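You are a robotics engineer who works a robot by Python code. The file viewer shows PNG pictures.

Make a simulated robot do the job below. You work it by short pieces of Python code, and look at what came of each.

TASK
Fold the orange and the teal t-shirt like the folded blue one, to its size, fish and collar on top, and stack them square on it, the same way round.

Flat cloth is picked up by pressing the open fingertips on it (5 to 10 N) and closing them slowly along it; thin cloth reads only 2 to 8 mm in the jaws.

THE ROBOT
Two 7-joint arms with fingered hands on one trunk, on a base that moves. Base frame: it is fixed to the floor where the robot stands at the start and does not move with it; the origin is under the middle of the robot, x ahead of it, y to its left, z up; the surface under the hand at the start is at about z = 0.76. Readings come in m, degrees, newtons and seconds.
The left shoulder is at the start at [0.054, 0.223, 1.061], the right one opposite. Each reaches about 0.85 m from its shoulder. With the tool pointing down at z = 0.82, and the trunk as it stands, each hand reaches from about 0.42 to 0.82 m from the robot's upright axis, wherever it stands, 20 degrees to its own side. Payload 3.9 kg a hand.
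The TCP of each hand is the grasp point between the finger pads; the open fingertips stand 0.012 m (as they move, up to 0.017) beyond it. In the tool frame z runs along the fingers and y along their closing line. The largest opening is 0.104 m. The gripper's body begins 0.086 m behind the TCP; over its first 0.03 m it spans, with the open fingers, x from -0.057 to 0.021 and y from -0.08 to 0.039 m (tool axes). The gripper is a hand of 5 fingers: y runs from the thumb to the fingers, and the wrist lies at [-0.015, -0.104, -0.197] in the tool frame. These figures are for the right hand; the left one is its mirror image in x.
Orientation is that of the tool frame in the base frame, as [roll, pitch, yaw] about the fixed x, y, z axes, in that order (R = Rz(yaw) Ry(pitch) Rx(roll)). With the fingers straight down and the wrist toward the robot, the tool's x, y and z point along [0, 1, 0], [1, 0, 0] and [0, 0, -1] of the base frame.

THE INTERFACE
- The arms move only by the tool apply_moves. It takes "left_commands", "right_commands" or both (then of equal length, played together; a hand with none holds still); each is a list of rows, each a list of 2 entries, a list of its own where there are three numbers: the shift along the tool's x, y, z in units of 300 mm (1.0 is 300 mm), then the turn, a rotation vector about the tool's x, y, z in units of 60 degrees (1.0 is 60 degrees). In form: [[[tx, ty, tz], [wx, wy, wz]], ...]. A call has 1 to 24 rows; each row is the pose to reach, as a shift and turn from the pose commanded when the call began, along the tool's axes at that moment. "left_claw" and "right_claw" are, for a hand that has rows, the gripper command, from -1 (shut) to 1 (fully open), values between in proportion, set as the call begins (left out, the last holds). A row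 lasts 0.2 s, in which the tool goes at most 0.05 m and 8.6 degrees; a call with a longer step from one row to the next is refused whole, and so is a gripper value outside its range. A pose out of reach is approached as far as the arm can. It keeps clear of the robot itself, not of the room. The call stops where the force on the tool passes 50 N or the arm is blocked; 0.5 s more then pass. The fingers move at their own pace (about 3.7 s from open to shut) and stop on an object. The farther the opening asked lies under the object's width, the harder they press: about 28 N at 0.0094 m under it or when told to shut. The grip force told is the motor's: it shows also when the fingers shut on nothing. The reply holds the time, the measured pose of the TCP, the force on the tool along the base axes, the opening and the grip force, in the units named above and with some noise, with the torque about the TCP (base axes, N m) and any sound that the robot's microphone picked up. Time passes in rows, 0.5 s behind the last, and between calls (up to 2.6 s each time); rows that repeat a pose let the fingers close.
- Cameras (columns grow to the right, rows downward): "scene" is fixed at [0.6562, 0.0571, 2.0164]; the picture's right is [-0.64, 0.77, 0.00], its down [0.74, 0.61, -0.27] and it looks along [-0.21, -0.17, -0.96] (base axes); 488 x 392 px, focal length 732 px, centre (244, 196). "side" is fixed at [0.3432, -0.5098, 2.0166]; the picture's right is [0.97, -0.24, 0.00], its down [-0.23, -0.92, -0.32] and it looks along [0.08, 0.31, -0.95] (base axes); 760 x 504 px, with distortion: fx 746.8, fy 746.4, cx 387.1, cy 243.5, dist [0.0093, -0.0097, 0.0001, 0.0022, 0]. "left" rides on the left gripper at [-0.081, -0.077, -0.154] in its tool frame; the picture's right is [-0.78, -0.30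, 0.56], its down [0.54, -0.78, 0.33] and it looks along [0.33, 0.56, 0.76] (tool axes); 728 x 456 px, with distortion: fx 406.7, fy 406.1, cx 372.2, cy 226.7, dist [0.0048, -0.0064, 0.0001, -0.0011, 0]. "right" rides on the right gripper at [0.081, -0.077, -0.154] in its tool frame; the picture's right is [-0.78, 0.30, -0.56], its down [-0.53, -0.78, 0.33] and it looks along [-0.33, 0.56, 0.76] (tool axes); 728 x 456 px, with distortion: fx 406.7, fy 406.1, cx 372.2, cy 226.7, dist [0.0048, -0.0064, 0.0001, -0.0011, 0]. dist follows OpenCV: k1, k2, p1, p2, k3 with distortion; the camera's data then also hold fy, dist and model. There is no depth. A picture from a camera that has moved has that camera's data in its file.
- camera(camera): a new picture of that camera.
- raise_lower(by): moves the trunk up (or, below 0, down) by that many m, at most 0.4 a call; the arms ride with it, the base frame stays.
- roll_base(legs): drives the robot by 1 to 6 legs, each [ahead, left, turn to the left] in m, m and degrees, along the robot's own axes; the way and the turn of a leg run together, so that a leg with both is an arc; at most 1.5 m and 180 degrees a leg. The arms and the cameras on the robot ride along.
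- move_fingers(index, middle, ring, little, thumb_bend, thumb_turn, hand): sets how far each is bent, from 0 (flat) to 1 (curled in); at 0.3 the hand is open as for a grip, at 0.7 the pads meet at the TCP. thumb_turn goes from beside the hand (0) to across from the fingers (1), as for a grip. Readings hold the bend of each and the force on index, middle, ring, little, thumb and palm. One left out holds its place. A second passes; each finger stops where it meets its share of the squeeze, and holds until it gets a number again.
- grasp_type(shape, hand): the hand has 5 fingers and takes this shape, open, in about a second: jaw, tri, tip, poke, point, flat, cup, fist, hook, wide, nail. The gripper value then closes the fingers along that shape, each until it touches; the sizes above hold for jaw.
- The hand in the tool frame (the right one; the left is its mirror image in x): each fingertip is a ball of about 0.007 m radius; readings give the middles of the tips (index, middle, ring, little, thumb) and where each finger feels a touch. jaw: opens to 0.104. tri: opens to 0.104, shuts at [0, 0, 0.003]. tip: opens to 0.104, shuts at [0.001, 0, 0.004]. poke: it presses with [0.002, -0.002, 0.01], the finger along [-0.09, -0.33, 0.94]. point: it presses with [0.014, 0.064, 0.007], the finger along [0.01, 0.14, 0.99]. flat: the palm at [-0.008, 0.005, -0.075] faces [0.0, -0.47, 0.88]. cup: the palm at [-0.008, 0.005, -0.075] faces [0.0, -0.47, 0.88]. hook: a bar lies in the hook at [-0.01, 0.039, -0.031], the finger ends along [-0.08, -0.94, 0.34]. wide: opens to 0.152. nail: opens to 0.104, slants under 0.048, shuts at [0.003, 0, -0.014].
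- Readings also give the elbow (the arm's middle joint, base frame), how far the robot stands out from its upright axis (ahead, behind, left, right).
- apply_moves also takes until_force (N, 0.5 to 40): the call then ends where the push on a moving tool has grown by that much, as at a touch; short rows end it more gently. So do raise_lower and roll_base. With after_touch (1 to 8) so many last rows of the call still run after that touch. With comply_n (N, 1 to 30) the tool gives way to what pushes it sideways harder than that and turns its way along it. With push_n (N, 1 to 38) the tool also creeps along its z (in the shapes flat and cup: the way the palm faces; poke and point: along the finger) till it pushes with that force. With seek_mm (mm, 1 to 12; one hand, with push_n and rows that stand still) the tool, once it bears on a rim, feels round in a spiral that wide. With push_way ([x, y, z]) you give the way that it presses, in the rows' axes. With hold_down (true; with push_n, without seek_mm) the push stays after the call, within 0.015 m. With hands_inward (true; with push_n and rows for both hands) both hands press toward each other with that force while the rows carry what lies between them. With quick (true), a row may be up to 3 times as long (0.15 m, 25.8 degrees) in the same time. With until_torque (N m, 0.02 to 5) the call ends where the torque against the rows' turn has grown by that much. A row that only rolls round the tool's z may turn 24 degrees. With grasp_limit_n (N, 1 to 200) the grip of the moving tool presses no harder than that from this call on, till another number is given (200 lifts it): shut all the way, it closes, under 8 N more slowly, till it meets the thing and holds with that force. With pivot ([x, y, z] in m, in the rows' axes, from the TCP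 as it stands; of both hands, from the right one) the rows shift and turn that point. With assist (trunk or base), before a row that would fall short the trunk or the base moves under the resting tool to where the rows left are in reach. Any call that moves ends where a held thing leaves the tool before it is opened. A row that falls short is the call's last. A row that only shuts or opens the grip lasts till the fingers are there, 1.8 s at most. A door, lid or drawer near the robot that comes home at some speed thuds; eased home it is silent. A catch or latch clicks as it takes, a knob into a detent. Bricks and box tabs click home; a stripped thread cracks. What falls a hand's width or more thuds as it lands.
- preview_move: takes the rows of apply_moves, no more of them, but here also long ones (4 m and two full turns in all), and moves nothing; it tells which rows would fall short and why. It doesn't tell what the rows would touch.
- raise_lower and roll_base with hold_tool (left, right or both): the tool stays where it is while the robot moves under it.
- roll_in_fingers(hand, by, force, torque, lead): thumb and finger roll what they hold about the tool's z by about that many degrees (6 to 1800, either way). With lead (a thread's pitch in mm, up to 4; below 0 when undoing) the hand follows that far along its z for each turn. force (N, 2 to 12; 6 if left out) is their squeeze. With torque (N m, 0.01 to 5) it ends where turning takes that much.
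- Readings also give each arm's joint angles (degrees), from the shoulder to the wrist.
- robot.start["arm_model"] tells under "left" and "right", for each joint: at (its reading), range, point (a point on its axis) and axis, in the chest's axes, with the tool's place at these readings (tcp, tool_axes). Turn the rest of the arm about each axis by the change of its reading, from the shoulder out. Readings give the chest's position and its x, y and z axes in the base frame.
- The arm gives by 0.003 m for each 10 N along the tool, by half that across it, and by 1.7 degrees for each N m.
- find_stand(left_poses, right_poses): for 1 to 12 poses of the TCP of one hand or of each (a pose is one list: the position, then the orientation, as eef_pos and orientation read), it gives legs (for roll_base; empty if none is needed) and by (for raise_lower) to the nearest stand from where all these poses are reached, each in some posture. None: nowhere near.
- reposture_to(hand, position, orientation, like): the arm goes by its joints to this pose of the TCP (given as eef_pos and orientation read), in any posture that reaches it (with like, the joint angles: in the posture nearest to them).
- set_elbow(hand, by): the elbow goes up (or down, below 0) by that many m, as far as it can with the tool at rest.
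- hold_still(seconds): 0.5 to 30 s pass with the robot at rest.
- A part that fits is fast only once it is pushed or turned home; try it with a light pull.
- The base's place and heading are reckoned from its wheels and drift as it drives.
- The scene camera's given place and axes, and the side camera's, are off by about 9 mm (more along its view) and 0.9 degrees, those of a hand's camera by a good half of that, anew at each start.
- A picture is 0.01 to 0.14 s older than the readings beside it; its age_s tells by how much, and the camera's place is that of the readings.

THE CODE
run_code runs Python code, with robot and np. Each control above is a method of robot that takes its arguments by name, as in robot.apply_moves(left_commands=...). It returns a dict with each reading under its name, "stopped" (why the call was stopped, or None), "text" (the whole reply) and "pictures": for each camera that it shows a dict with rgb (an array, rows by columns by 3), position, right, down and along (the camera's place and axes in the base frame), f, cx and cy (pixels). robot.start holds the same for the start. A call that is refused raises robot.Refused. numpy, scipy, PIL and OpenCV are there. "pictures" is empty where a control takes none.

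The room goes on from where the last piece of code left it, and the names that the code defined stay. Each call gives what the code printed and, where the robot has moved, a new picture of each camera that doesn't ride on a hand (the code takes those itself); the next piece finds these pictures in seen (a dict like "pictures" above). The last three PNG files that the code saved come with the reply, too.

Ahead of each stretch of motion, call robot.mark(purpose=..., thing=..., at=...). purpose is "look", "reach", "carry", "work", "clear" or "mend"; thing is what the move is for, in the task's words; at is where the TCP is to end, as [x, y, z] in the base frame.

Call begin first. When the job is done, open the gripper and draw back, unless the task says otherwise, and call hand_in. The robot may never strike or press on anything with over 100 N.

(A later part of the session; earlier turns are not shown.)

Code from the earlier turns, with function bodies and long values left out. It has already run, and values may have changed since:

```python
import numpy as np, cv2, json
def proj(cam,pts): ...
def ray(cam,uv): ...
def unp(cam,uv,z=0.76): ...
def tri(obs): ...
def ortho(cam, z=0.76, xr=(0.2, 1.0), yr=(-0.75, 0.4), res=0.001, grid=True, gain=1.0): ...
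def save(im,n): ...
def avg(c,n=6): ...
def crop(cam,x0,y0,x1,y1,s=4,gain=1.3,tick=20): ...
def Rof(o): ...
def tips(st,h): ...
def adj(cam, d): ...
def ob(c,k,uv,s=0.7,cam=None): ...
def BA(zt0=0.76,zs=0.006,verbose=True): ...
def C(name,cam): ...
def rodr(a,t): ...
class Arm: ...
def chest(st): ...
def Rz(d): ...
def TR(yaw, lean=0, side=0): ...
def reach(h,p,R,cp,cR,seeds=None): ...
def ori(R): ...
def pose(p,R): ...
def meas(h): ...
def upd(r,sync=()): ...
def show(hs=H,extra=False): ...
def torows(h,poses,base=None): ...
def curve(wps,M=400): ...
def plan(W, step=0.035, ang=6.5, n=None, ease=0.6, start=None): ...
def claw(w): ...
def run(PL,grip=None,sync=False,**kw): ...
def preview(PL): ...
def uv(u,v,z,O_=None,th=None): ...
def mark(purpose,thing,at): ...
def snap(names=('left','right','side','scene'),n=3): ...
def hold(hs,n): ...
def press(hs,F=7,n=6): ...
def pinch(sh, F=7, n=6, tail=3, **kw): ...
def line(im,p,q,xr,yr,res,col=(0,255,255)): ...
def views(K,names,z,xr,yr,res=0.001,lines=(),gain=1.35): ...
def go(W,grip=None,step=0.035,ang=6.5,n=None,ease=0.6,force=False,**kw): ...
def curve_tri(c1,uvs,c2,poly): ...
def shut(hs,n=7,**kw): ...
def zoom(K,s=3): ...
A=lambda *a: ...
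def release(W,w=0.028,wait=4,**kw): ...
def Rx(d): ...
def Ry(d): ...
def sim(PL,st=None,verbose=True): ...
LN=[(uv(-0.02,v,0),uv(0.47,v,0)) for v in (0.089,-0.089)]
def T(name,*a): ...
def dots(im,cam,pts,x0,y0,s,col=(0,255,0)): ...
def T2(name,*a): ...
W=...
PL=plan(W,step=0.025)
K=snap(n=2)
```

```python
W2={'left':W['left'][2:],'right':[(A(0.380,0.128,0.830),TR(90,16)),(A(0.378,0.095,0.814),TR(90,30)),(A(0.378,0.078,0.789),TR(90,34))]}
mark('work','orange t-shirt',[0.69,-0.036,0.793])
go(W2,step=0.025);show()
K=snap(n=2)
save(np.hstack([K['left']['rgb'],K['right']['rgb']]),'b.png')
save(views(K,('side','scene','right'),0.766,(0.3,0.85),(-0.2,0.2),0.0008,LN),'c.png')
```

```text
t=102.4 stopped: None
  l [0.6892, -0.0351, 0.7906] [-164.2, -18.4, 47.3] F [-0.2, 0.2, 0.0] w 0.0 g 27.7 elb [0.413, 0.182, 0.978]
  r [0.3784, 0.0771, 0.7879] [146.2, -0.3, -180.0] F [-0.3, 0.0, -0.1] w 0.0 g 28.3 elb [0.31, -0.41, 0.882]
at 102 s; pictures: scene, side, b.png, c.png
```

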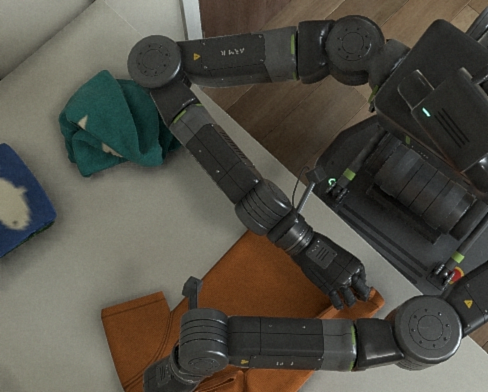

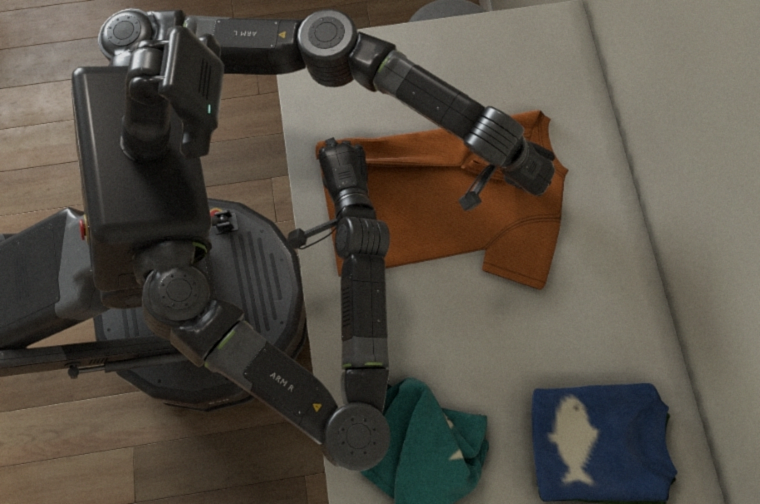

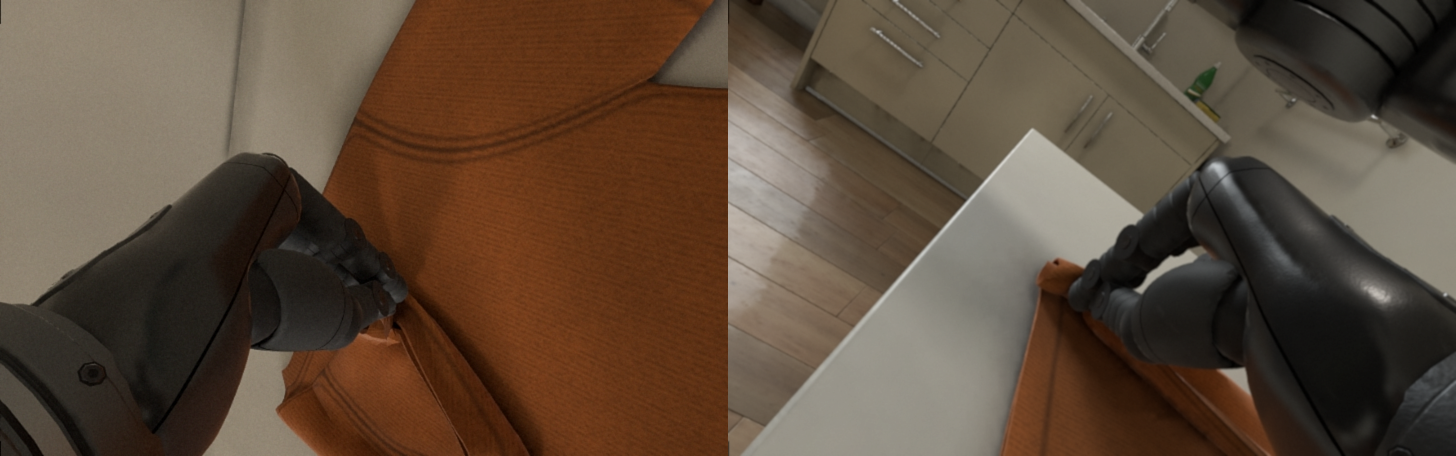

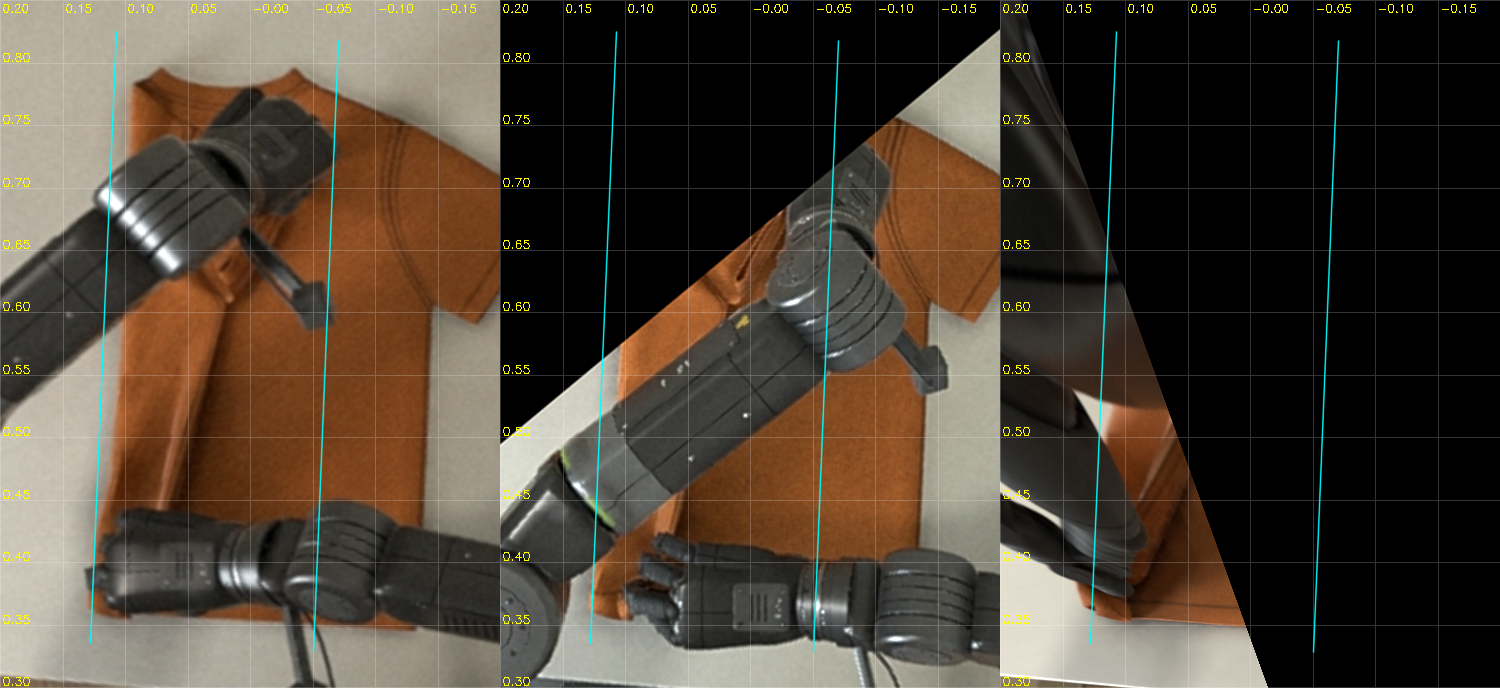

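```python
mark('work','orange t-shirt',[0.69,-0.012,0.791])
go({'left':[(A(0.692,-0.003,0.828),Rx(20)@TR(-44)),(A(0.693,0.048,0.853),Rx(18)@TR(-46)),(A(0.692,0.010,0.828),Rx(26)@TR(-44)),(A(0.690,-0.012,0.792),Rx(30)@TR(-40))],
    'right':[(A(0.378,0.076,0.790),TR(90,34)),(A(0.378,0.074,0.791),TR(90,34)),(A(0.378,0.071,0.790),TR(90,34)),(A(0.378,0.068,0.788),TR(90,34))]},step=0.025);show()
K1=snap(('side',),2)
mark('clear','orange t-shirt',[0.66,0.03,0.88])
release({'left':[(A(0.690,-0.016,0.82),Rx(26)@TR(-38)),(A(0.66,0.04,0.885),Rx(8)@TR(-40))],
         'right':[(A(0.380,0.052,0.82),TR(88,28)),(A(0.43,-0.03,0.89),TR(65,8))]},w=0.036,wait=4,step=0.03);show()
K=snap(n=3)
save(np.hstack([K['left']['rgb'],K['right']['rgb']]),'b.png')
save(np.hstack([views(K1,('side',),0.766,(0.3,0.85),(-0.2,0.2),0.0008,LN),views(K,('side','scene'),0.766,(0.3,0.85),(-0.2,0.2),0.0008,LN)]),'c.png')
```

```text
t=105.1 stopped: None
  l [0.6887, -0.0117, 0.7889] [-159.5, -22.7, 45.7] F [-0.2, -0.5, 0.3] w 0.0 g 27.9 elb [0.413, 0.185, 0.979]
  r [0.3782, 0.0668, 0.7868] [146.2, -0.4, -179.9] F [-0.3, -0.1, -0.1] w 0.0 g 27.8 elb [0.3, -0.417, 0.879]
t=109.0 stopped: None
  l [0.6589, 0.0405, 0.8831] [-175.0, -6.3, 49.4] F [0.0, 0.3, 0.0] w 0.0364 g 0.0 elb [0.42, 0.333, 1.007]
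  r [0.4306, -0.031, 0.8894] [171.9, -0.4, 155.0] F [-0.2, 0.0, -0.1] w 0.0358 g 0.1 elb [0.283, -0.431, 0.998]
at 109 s; pictures: scene, side, b.png, c.png
```

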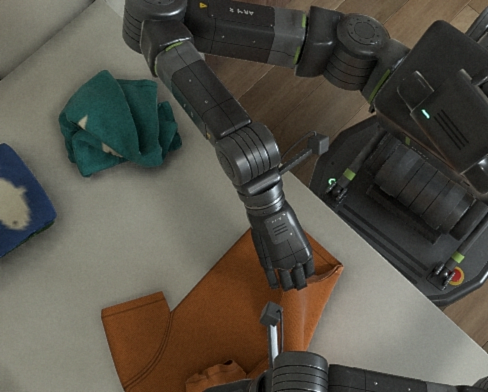

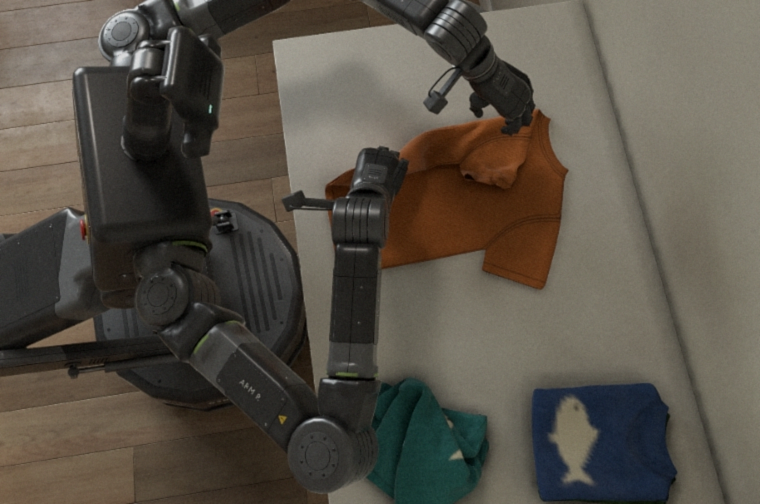

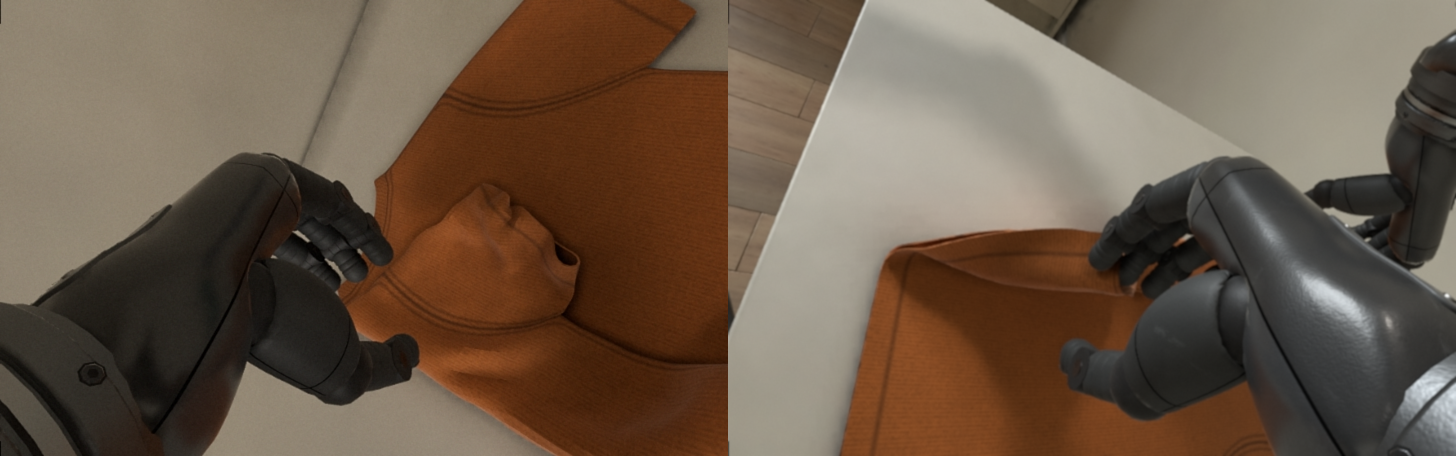

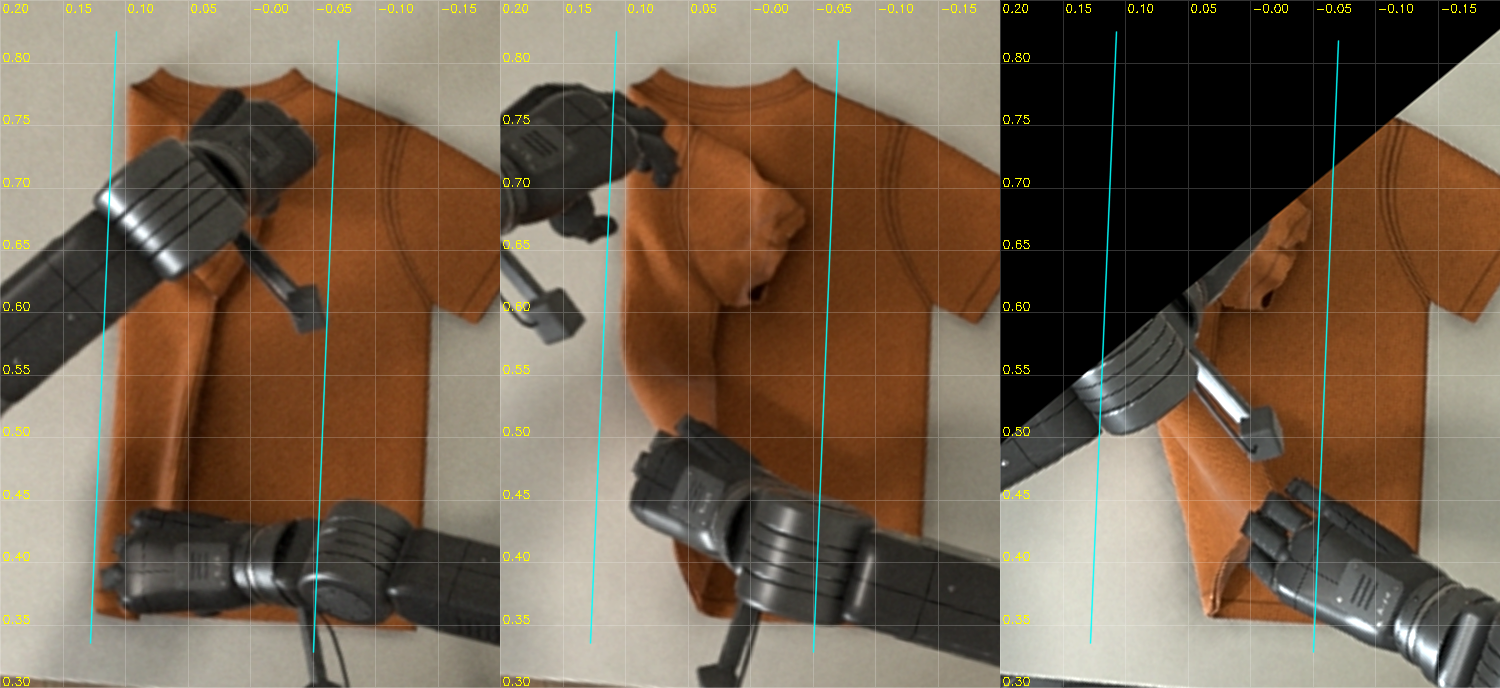

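```python
K=snap(n=5);show(['right'],True)
save(crop(K['right'],300,170,520,340,6,1.9,20),'a.png')
save(crop(K['scene'],240,210,360,350,7,1.8,10),'b.png')
```

```text
t=109.0 stopped: None
  r [0.4306, -0.031, 0.8894] [171.9, -0.4, 155.0] F [-0.2, 0.0, -0.1] w 0.0358 g 0.1 elb [0.283, -0.431, 0.998]
    ff [0.0, 0.0, 0.1, 0.0, 0.1, 0.0] tips [[0.0056, 0.0247, 0.0037], [-0.0113, 0.0247, 0.004], [-0.0269, 0.0254, 0.0002], [-0.0416, 0.0278, -0.0118], [0.0005, -0.0263, 0.0036]] q [125.9, 58.2, -80.6, 128.1, 105.4, -57.9, 9.4]
at 109 s; pictures: a.png, b.png
```

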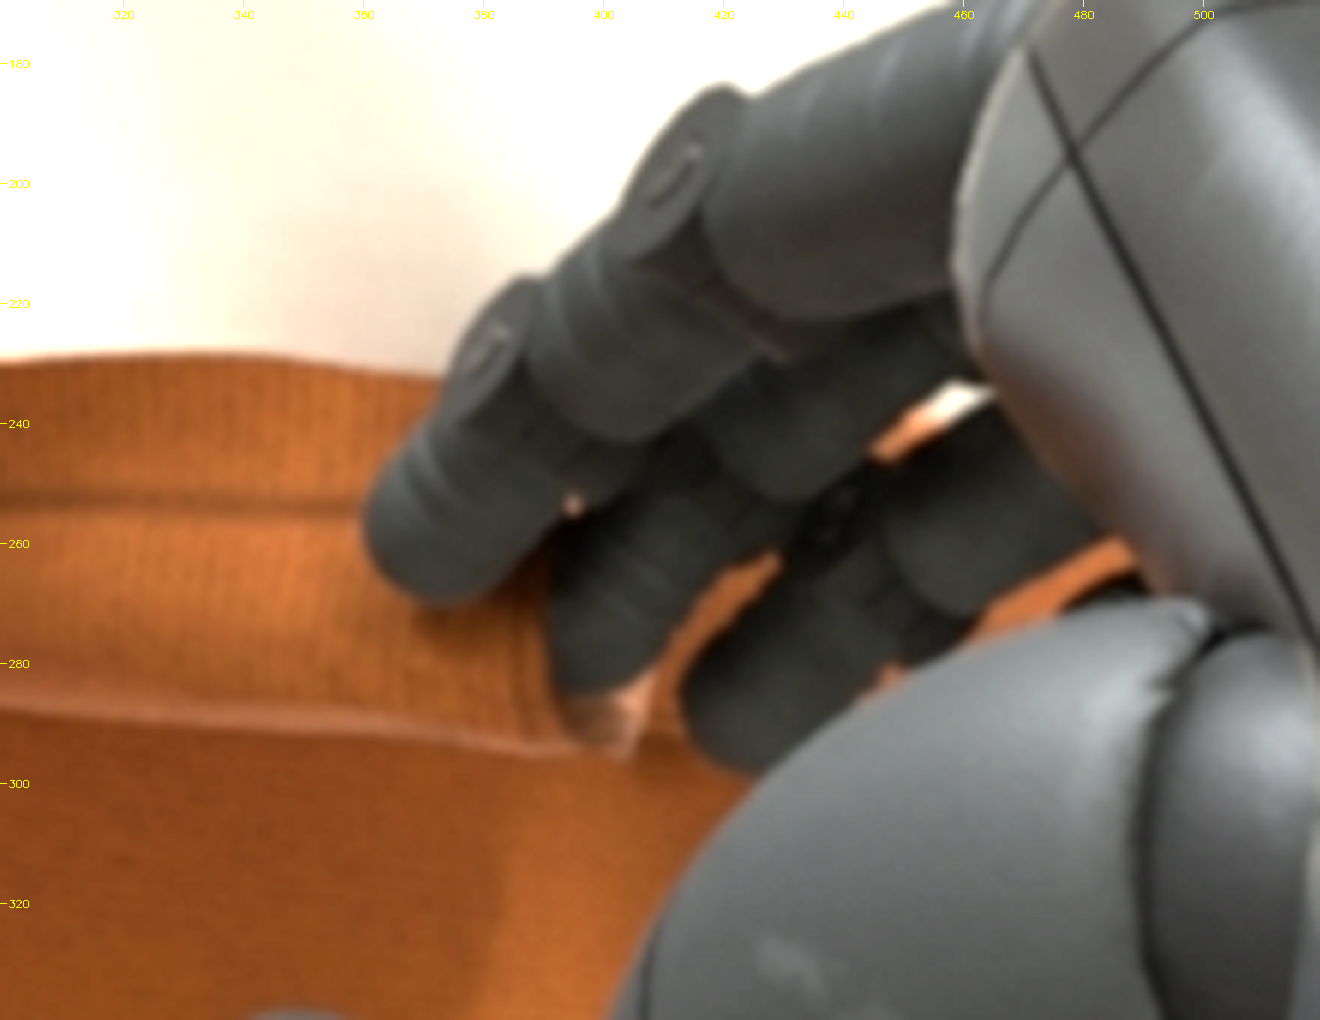

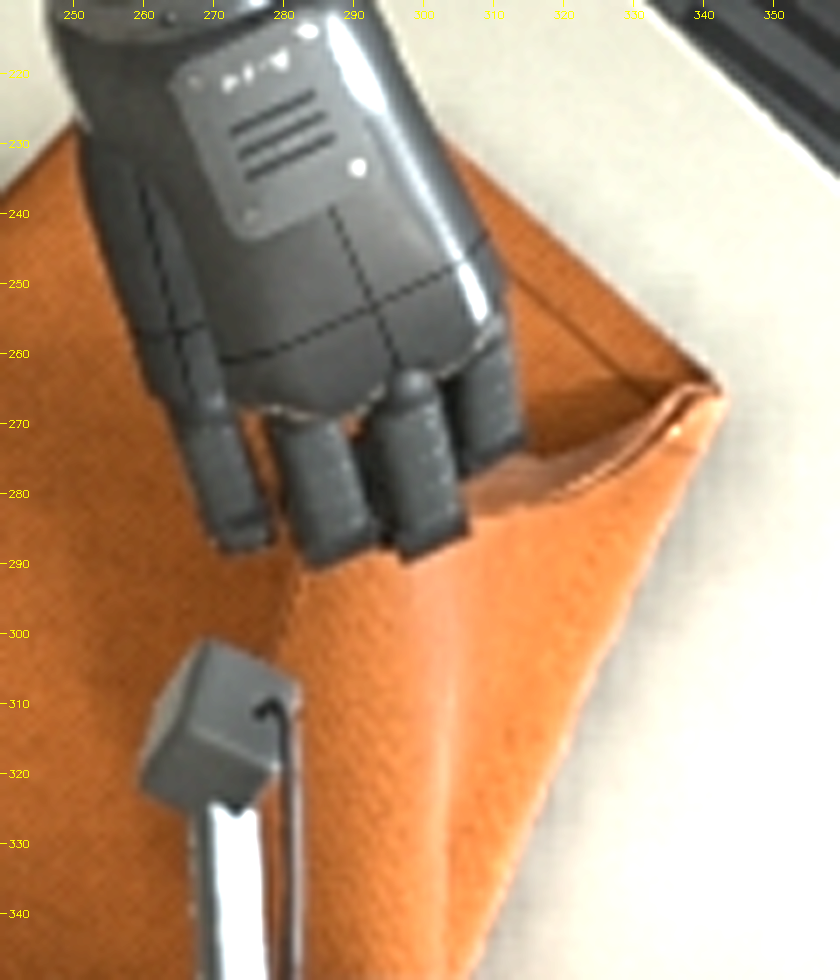

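```python
mt=A(-0.0113,0.0247,0.008)
def at(p,R,off): return (np.array(p)-R@off,R)
W={'right':[at((0.41,0.085,0.862),TR(78,8),mt),at((0.370,0.168,0.818),TR(90,8),mt),at((0.366,0.128,0.840),TR(90,20),mt),at((0.364,0.078,0.818),TR(90,28),mt),at((0.364,0.054,0.779),TR(90,30),mt)],
   'left':[(A(0.64,0.12,0.89),TR(-50)),(A(0.61,0.20,0.89),TR(-62)),(A(0.57,0.22,0.88),TR(-72)),(A(0.52,0.19,0.865),TR(-82,8)),(A(0.46,0.14,0.845),TR(-90,15))]}
PL=plan(W,step=0.032);sim(PL)
mark('mend','orange t-shirt',W['right'][-1][0])
go(W,grip={'left':0.013},step=0.032);show()
K=snap(n=2)
save(np.hstack([K['left']['rgb'],K['right']['rgb']]),'b.png')
save(views(K,('side','scene','left'),0.766,(0.3,0.85),(-0.2,0.2),0.0008,LN),'c.png')
```

```text
right elbow min z 0.891 min y -0.445 end [ 0.264 -0.445  0.891] wrist end [ 0.368 -0.11   0.871] minz 0.871 q [ 91.  63. -81. 137. 111. -29. -36.] err 0.0001
left elbow min z 0.899 min y 0.341 end [0.319 0.528 0.899] wrist end [0.475 0.249 0.975] minz 0.975 q [ 96.  51. -60. 114. 115. -65. -30.] err 0.0000
t=114.1 stopped: None
  l [0.4597, 0.1416, 0.8419] [165.3, -0.1, -0.2] F [-0.6, 0.4, 0.0] w 0.0132 g 0.0 elb [0.317, 0.529, 0.901]
  r [0.3536, 0.0278, 0.7803] [149.8, 0.0, 179.9] F [-0.4, 0.8, 19.8] w 0.0336 g 0.0 elb [0.261, -0.446, 0.892]
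at 114 s; pictures: scene, side, b.png, c.png
```

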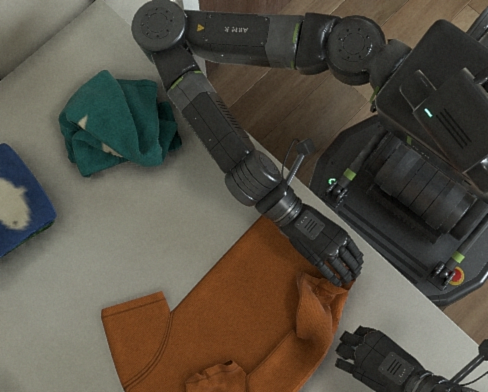

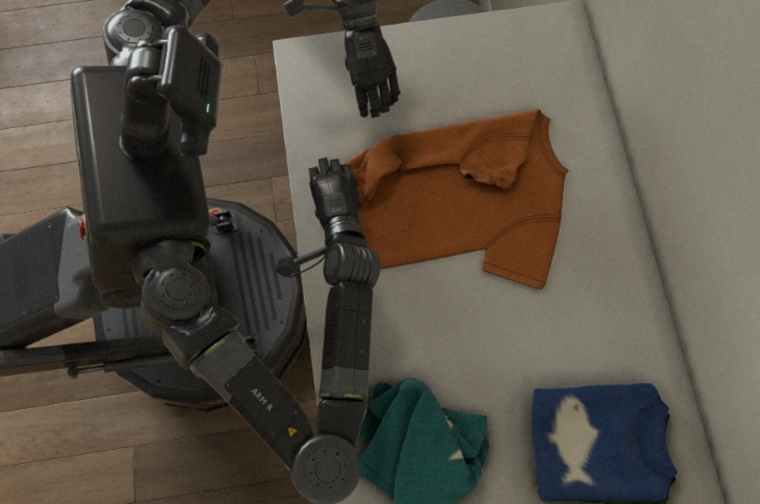

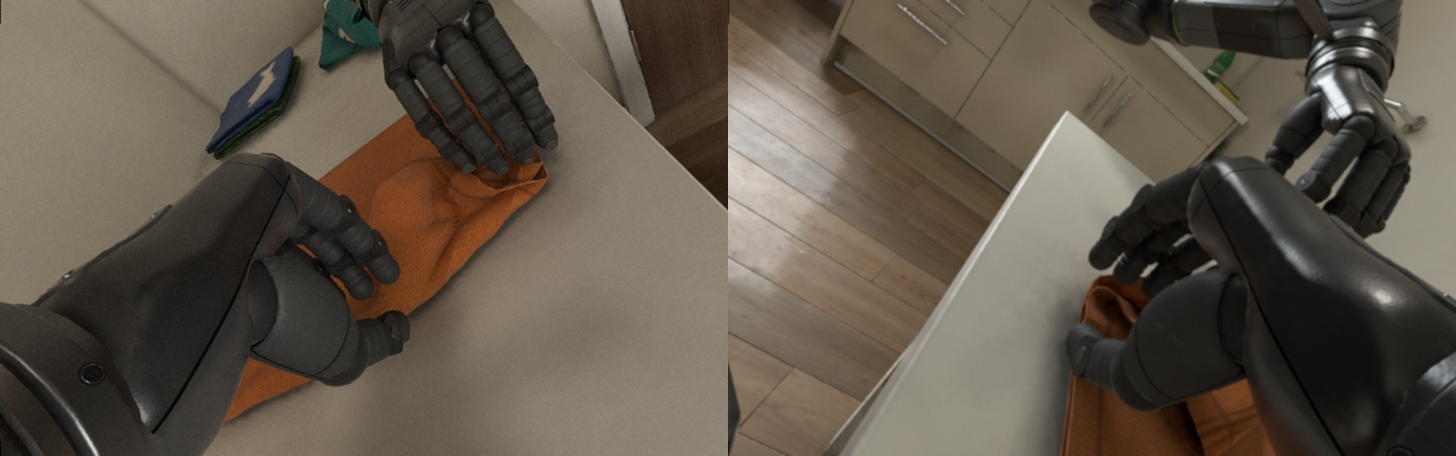

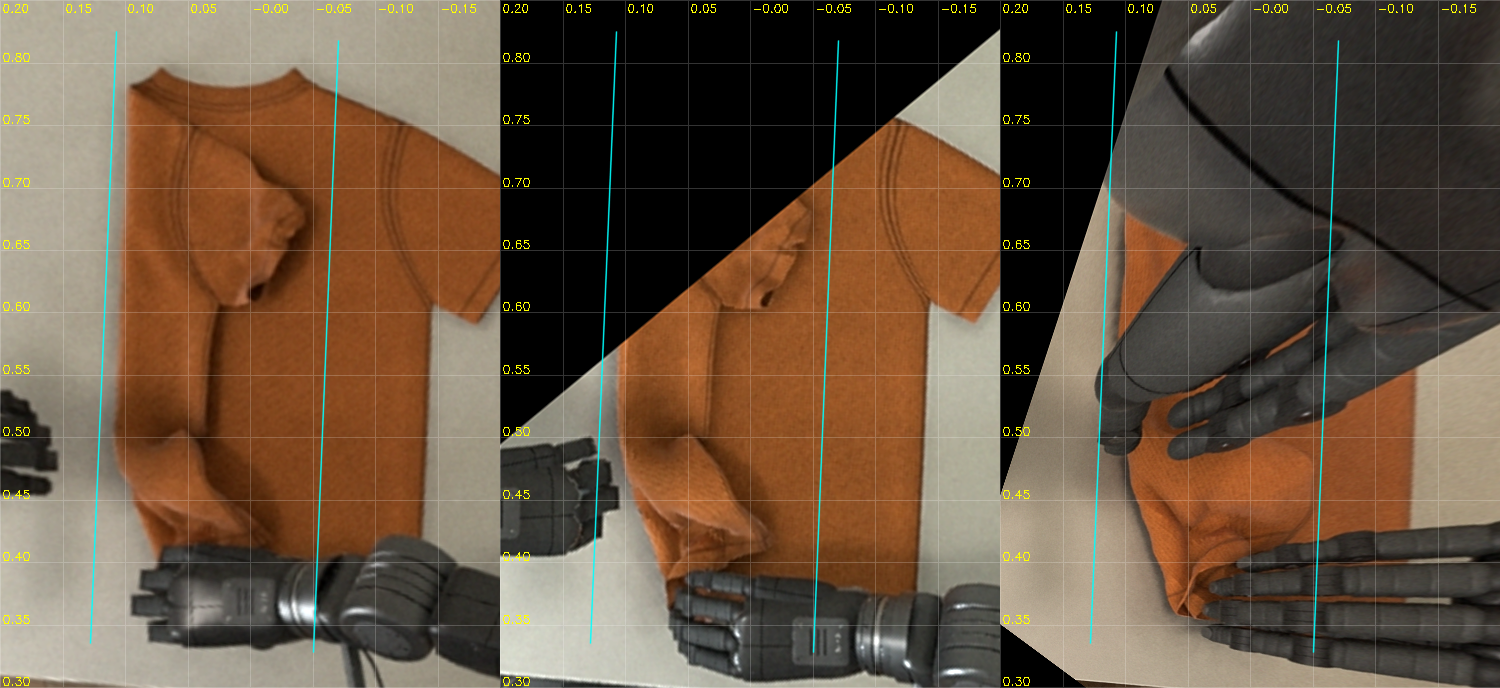

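```python
mark('mend','orange t-shirt',[0.39,-0.03,0.86])
go({'right':[(A(0.356,0.018,0.815),TR(88,24)),(A(0.385,-0.035,0.86),TR(75,10))]},step=0.03);show()
K=snap(n=4)
save(np.hstack([crop(K['left'],340,110,600,330,3.5,1.9,20),crop(K['right'],200,150,460,370,3.5,1.6,20)]),'a.png')
save(crop(K['scene'],250,230,370,370,7,1.6,10),'b.png')
save(views(K,('scene','left','right'),0.77,(0.32,0.58),(-0.08,0.16),0.0005,LN),'c.png')
```

```text
t=116.5 stopped: None
  l [0.4599, 0.1414, 0.8424] [165.3, -0.2, -0.3] F [-0.1, 0.1, 0.0] w 0.0132 g 0.0 elb [0.316, 0.529, 0.901]
  r [0.3852, -0.0352, 0.8517] [170.0, -0.3, 165.2] F [-0.3, -0.2, -0.1] w 0.0351 g 0.1 elb [0.26, -0.449, 0.966]
at 117 s; pictures: scene, side, a.png, b.png, c.png
```

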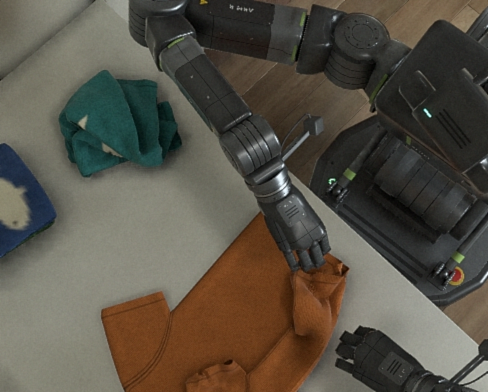

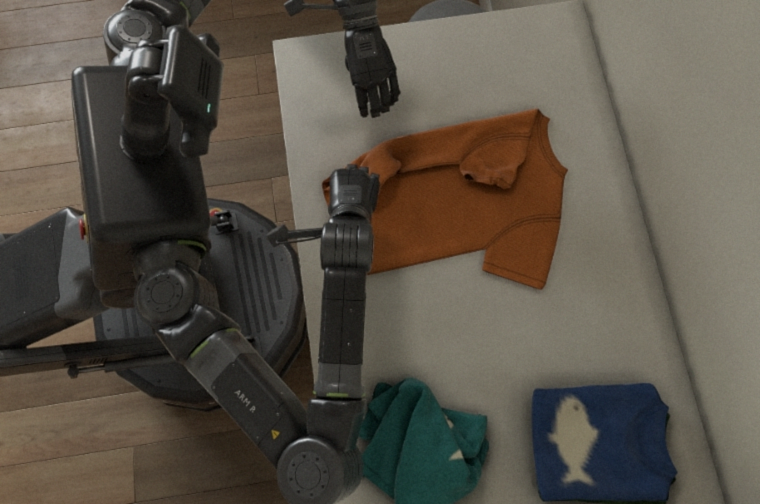

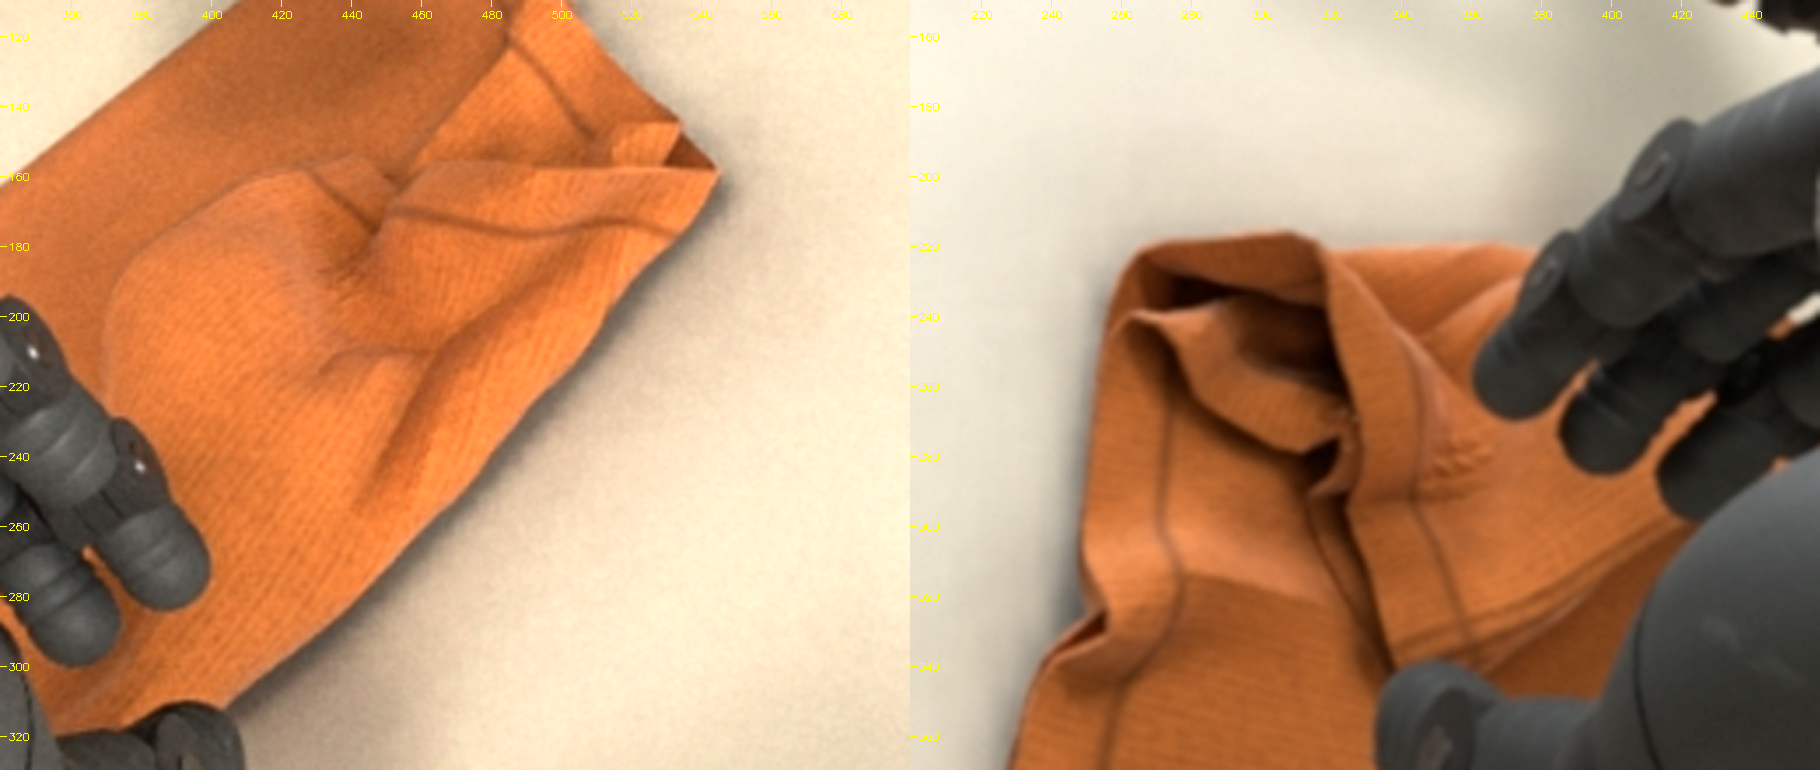

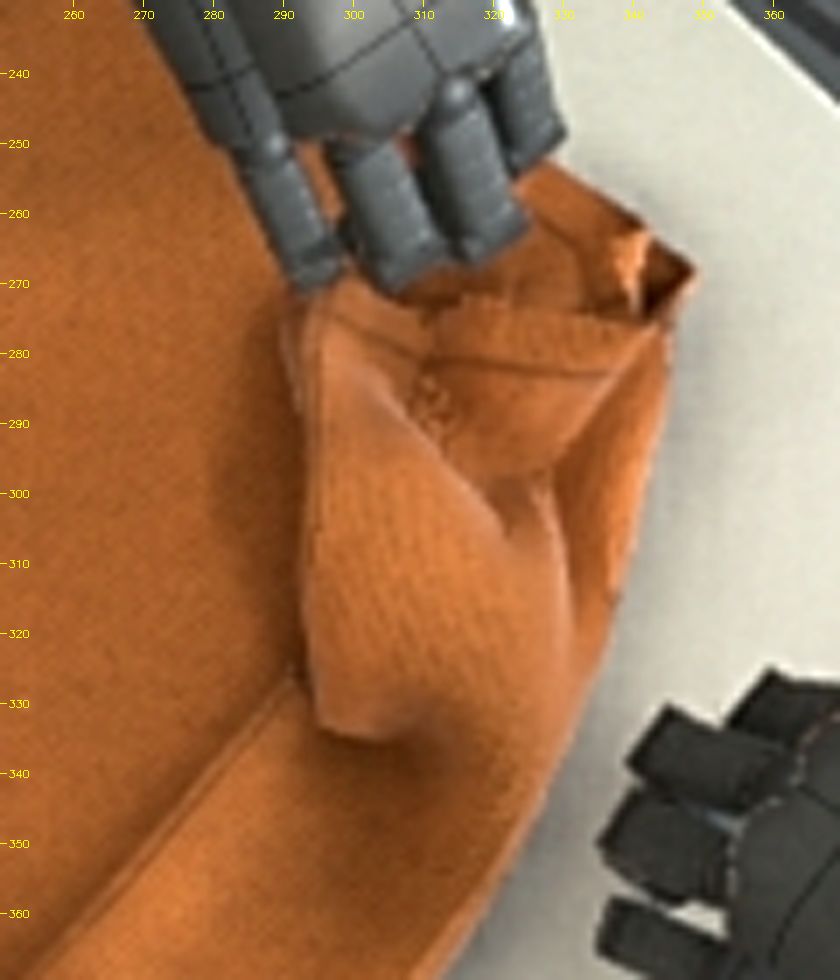

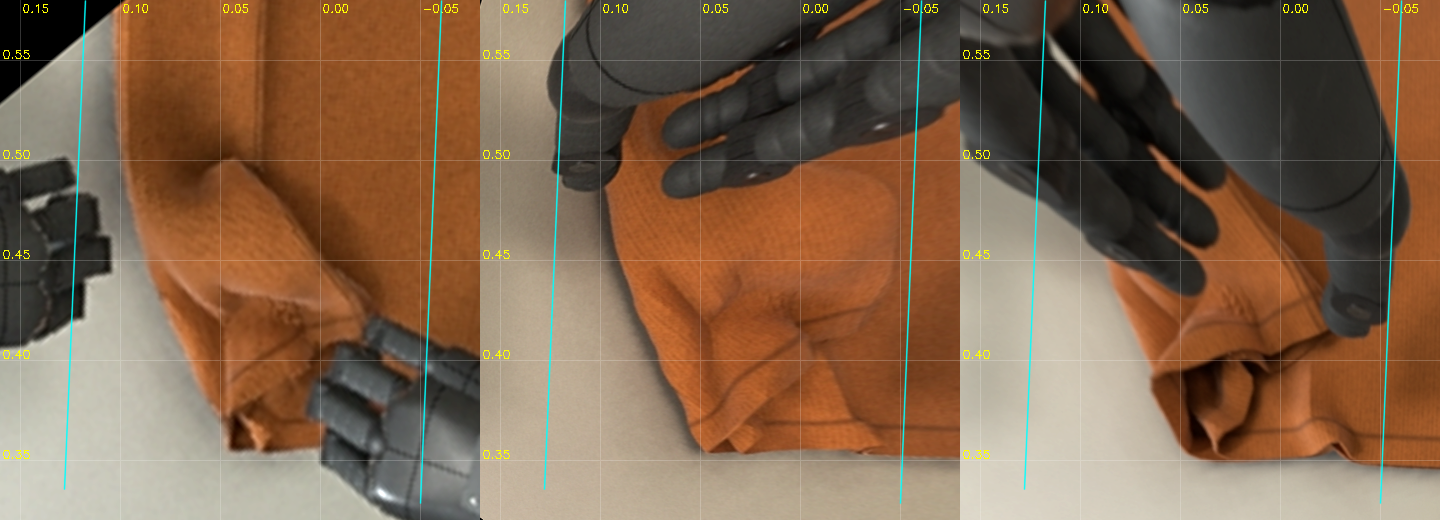

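```python
T('stitch x seam',('right',(359,333)),('scene',(295.5,274.5)),('left',(428,160)))
T('stitch x seam',('right',(359,333)),('scene',(295.5,274.5)))
T('stitch notch',('right',(344,292)),('scene',(311,280.5)),('left',(449,173)))
T('fold corner',('scene',(348.5,268)),('left',(545,160)))
T('corner',('right',(338,341)),('scene',(297,268.5)))
for o in curve_tri(K['right'],[(375,326),(395,314),(415,300)],K['scene'],[(295,274),(294,290),(293.5,305),(293,320),(296,333)]): print(o)
```

```text
stitch x seam [ 0.425  -0.0189  0.7789] [array([-0.8, -1.1]), array([-0.4, -0.1]), array([-0.3,  0.1])]
stitch x seam [ 0.4251 -0.0189  0.7791] [array([-0.4, -1.1]), array([-0.4, -0.1])]
stitch notch [0.4148 0.0084 0.776 ] [array([0.2, 0. ]), array([ 0.1, -0.3]), array([-0.2,  0.5])]
fold corner [0.3543 0.0447 0.7666] [array([ 0.1, -0.2]), array([-0.3,  0.4])]
corner [ 0.4139 -0.0241  0.7713] [array([-0.5, -1.4]), array([-0.5, -0.1])]
(array([ 0.4275, -0.019 ,  0.794 ]), np.float64(0.3))
(array([ 0.4416, -0.0087,  0.7975]), np.float64(0.0))
(array([0.469 , 0.012 , 0.7885]), np.float64(0.0))
at 117 s; pictures: none, as the robot has not moved
```

```python
RR=TR(108,25);cR_=A(0.436,0.003,0.7895)-0.004*RR[:,2]
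mark('mend','orange t-shirt',cR_)
W={'right':[(cR_+[0.003,-0.016,0.035],TR(100,22)),(cR_+[0.002,-0.008,0.008],RR),(cR_,RR)],'left':[(A(0.50,0.19,0.87),TR(-84,8)),(A(0.53,0.22,0.88),TR(-78,3)),(A(0.54,0.23,0.885),TR(-75,0))]}
sim(plan(W));go(W,step=0.022);show()
K1=snap(('right',),2)
shut(['right'],n=10,grasp_limit_n=7);show(['right'],True)
K=snap(('right','left'),2)
save(np.hstack([crop(K1['right'],230,200,510,420,3,1.5,50),crop(K['right'],230,200,510,420,3,1.5,50)]),'a.png')
```

```text
right elbow min z 0.889 min y -0.447 end [ 0.322 -0.401  0.889] wrist end [ 0.491 -0.117  0.902] minz 0.902 q [ 94.  50. -73. 108. 135. -62. -62.] err 0.0001
left elbow min z 0.904 min y 0.522 end [0.33  0.522 0.95 ] wrist end [0.536 0.303 1.038] minz 0.979 q [109.  50. -64.  97. 109. -82. -25.] err 0.0002
t=119.6 stopped: None
  l [0.5396, 0.2308, 0.8823] [-179.8, -0.1, 14.7] F [-0.5, 0.3, -0.2] w 0.0132 g 0.1 elb [0.327, 0.523, 0.949]
  r [0.4359, 0.0015, 0.7934] [154.9, -0.2, -161.9] F [-0.1, 0.0, 0.0] w 0.0351 g 0.0 elb [0.32, -0.402, 0.887]
t=123.4 stopped: None
  r [0.4359, 0.0015, 0.7934] [154.9, -0.2, -162.0] F [-0.3, 0.2, 0.2] w 0.0 g 6.6 elb [0.32, -0.402, 0.887]
    ff [0.1, 0.0, 0.0, 0.0, 0.0, 0.1] tips [[0.0073, 0.0034, 0.0037], [-0.0113, 0.0029, 0.0037], [-0.0269, -0.0002, 0.0011], [-0.0422, 0.0015, -0.0117], [0.0003, -0.008, 0.0031]] q [93.3, 50.0, -72.1, 108.5, 134.1, -61.9, -61.6]
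at 123 s; pictures: scene, side, a.png
```

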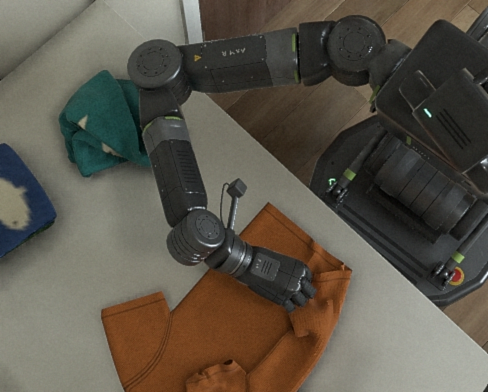

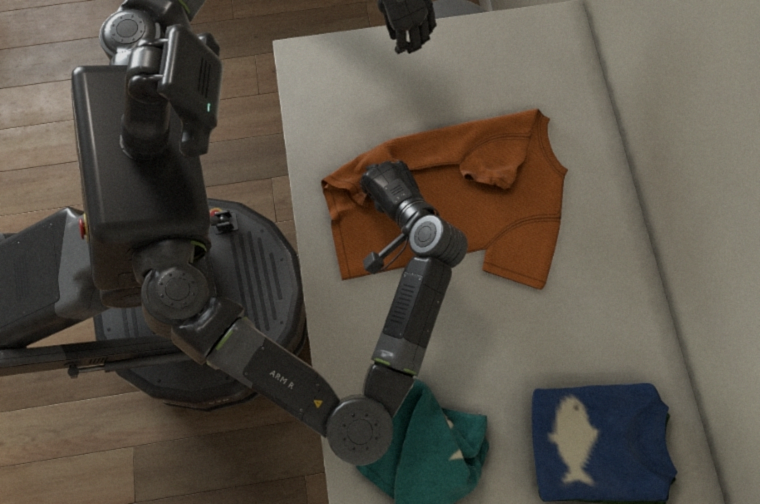

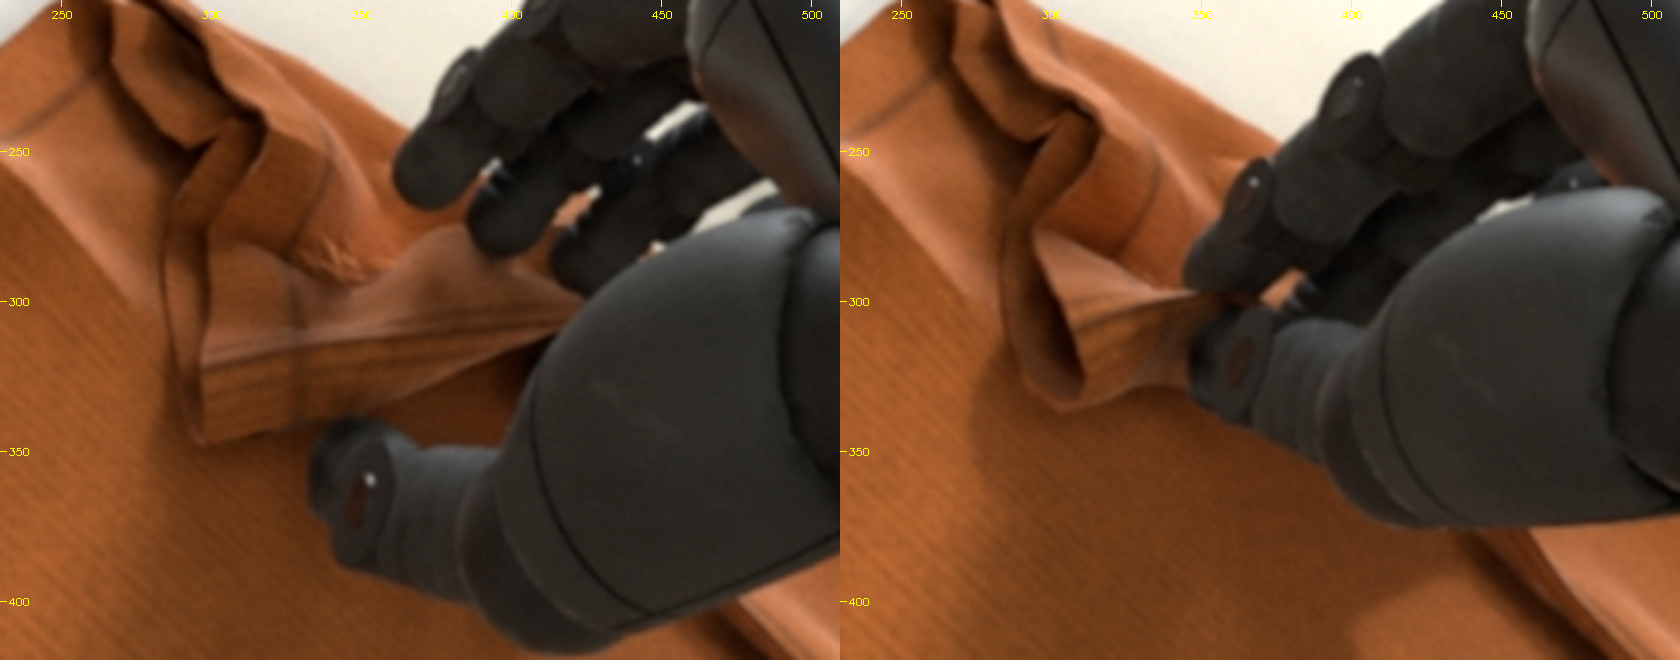

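```python
mark('mend','orange t-shirt',[0.388,0.062,0.79])
go({'right':[(A(0.43,0.03,0.835),TR(102,18)),(A(0.41,0.11,0.848),TR(94,5)),(A(0.388,0.180,0.812),TR(88,-6))]},step=0.032)
K1=snap(('side','scene'),1)
go({'right':[(A(0.388,0.150,0.830),TR(88,4)),(A(0.388,0.112,0.830),TR(88,18)),(A(0.388,0.080,0.814),TR(88,26)),(A(0.388,0.063,0.791),TR(88,28))]},step=0.025);show(['right'],True)
K=snap(n=2)
save(np.hstack([K['left']['rgb'],K['right']['rgb']]),'b.png')
save(np.hstack([views(K1,('scene',),0.766,(0.3,0.85),(-0.2,0.2),0.0008,LN),views(K,('side','scene'),0.766,(0.3,0.85),(-0.2,0.2),0.0008,LN)]),'c.png')
```

```text
t=129.5 stopped: None
  r [0.3875, 0.0627, 0.7911] [152.2, -0.2, 178.3] F [-0.1, -0.1, -0.1] w 0.0 g 7.1 elb [0.311, -0.414, 0.913]
    ff [0.0, 0.0, 0.0, 0.1, 0.0, 0.0] tips [[0.0073, 0.0034, 0.0037], [-0.0113, 0.0029, 0.0037], [-0.0269, -0.0002, 0.0011], [-0.0422, 0.0015, -0.0117], [0.0003, -0.008, 0.0031]] q [100.6, 53.2, -85.9, 131.4, 104.7, -28.5, -22.3]
at 130 s; pictures: scene, side, b.png, c.png
```

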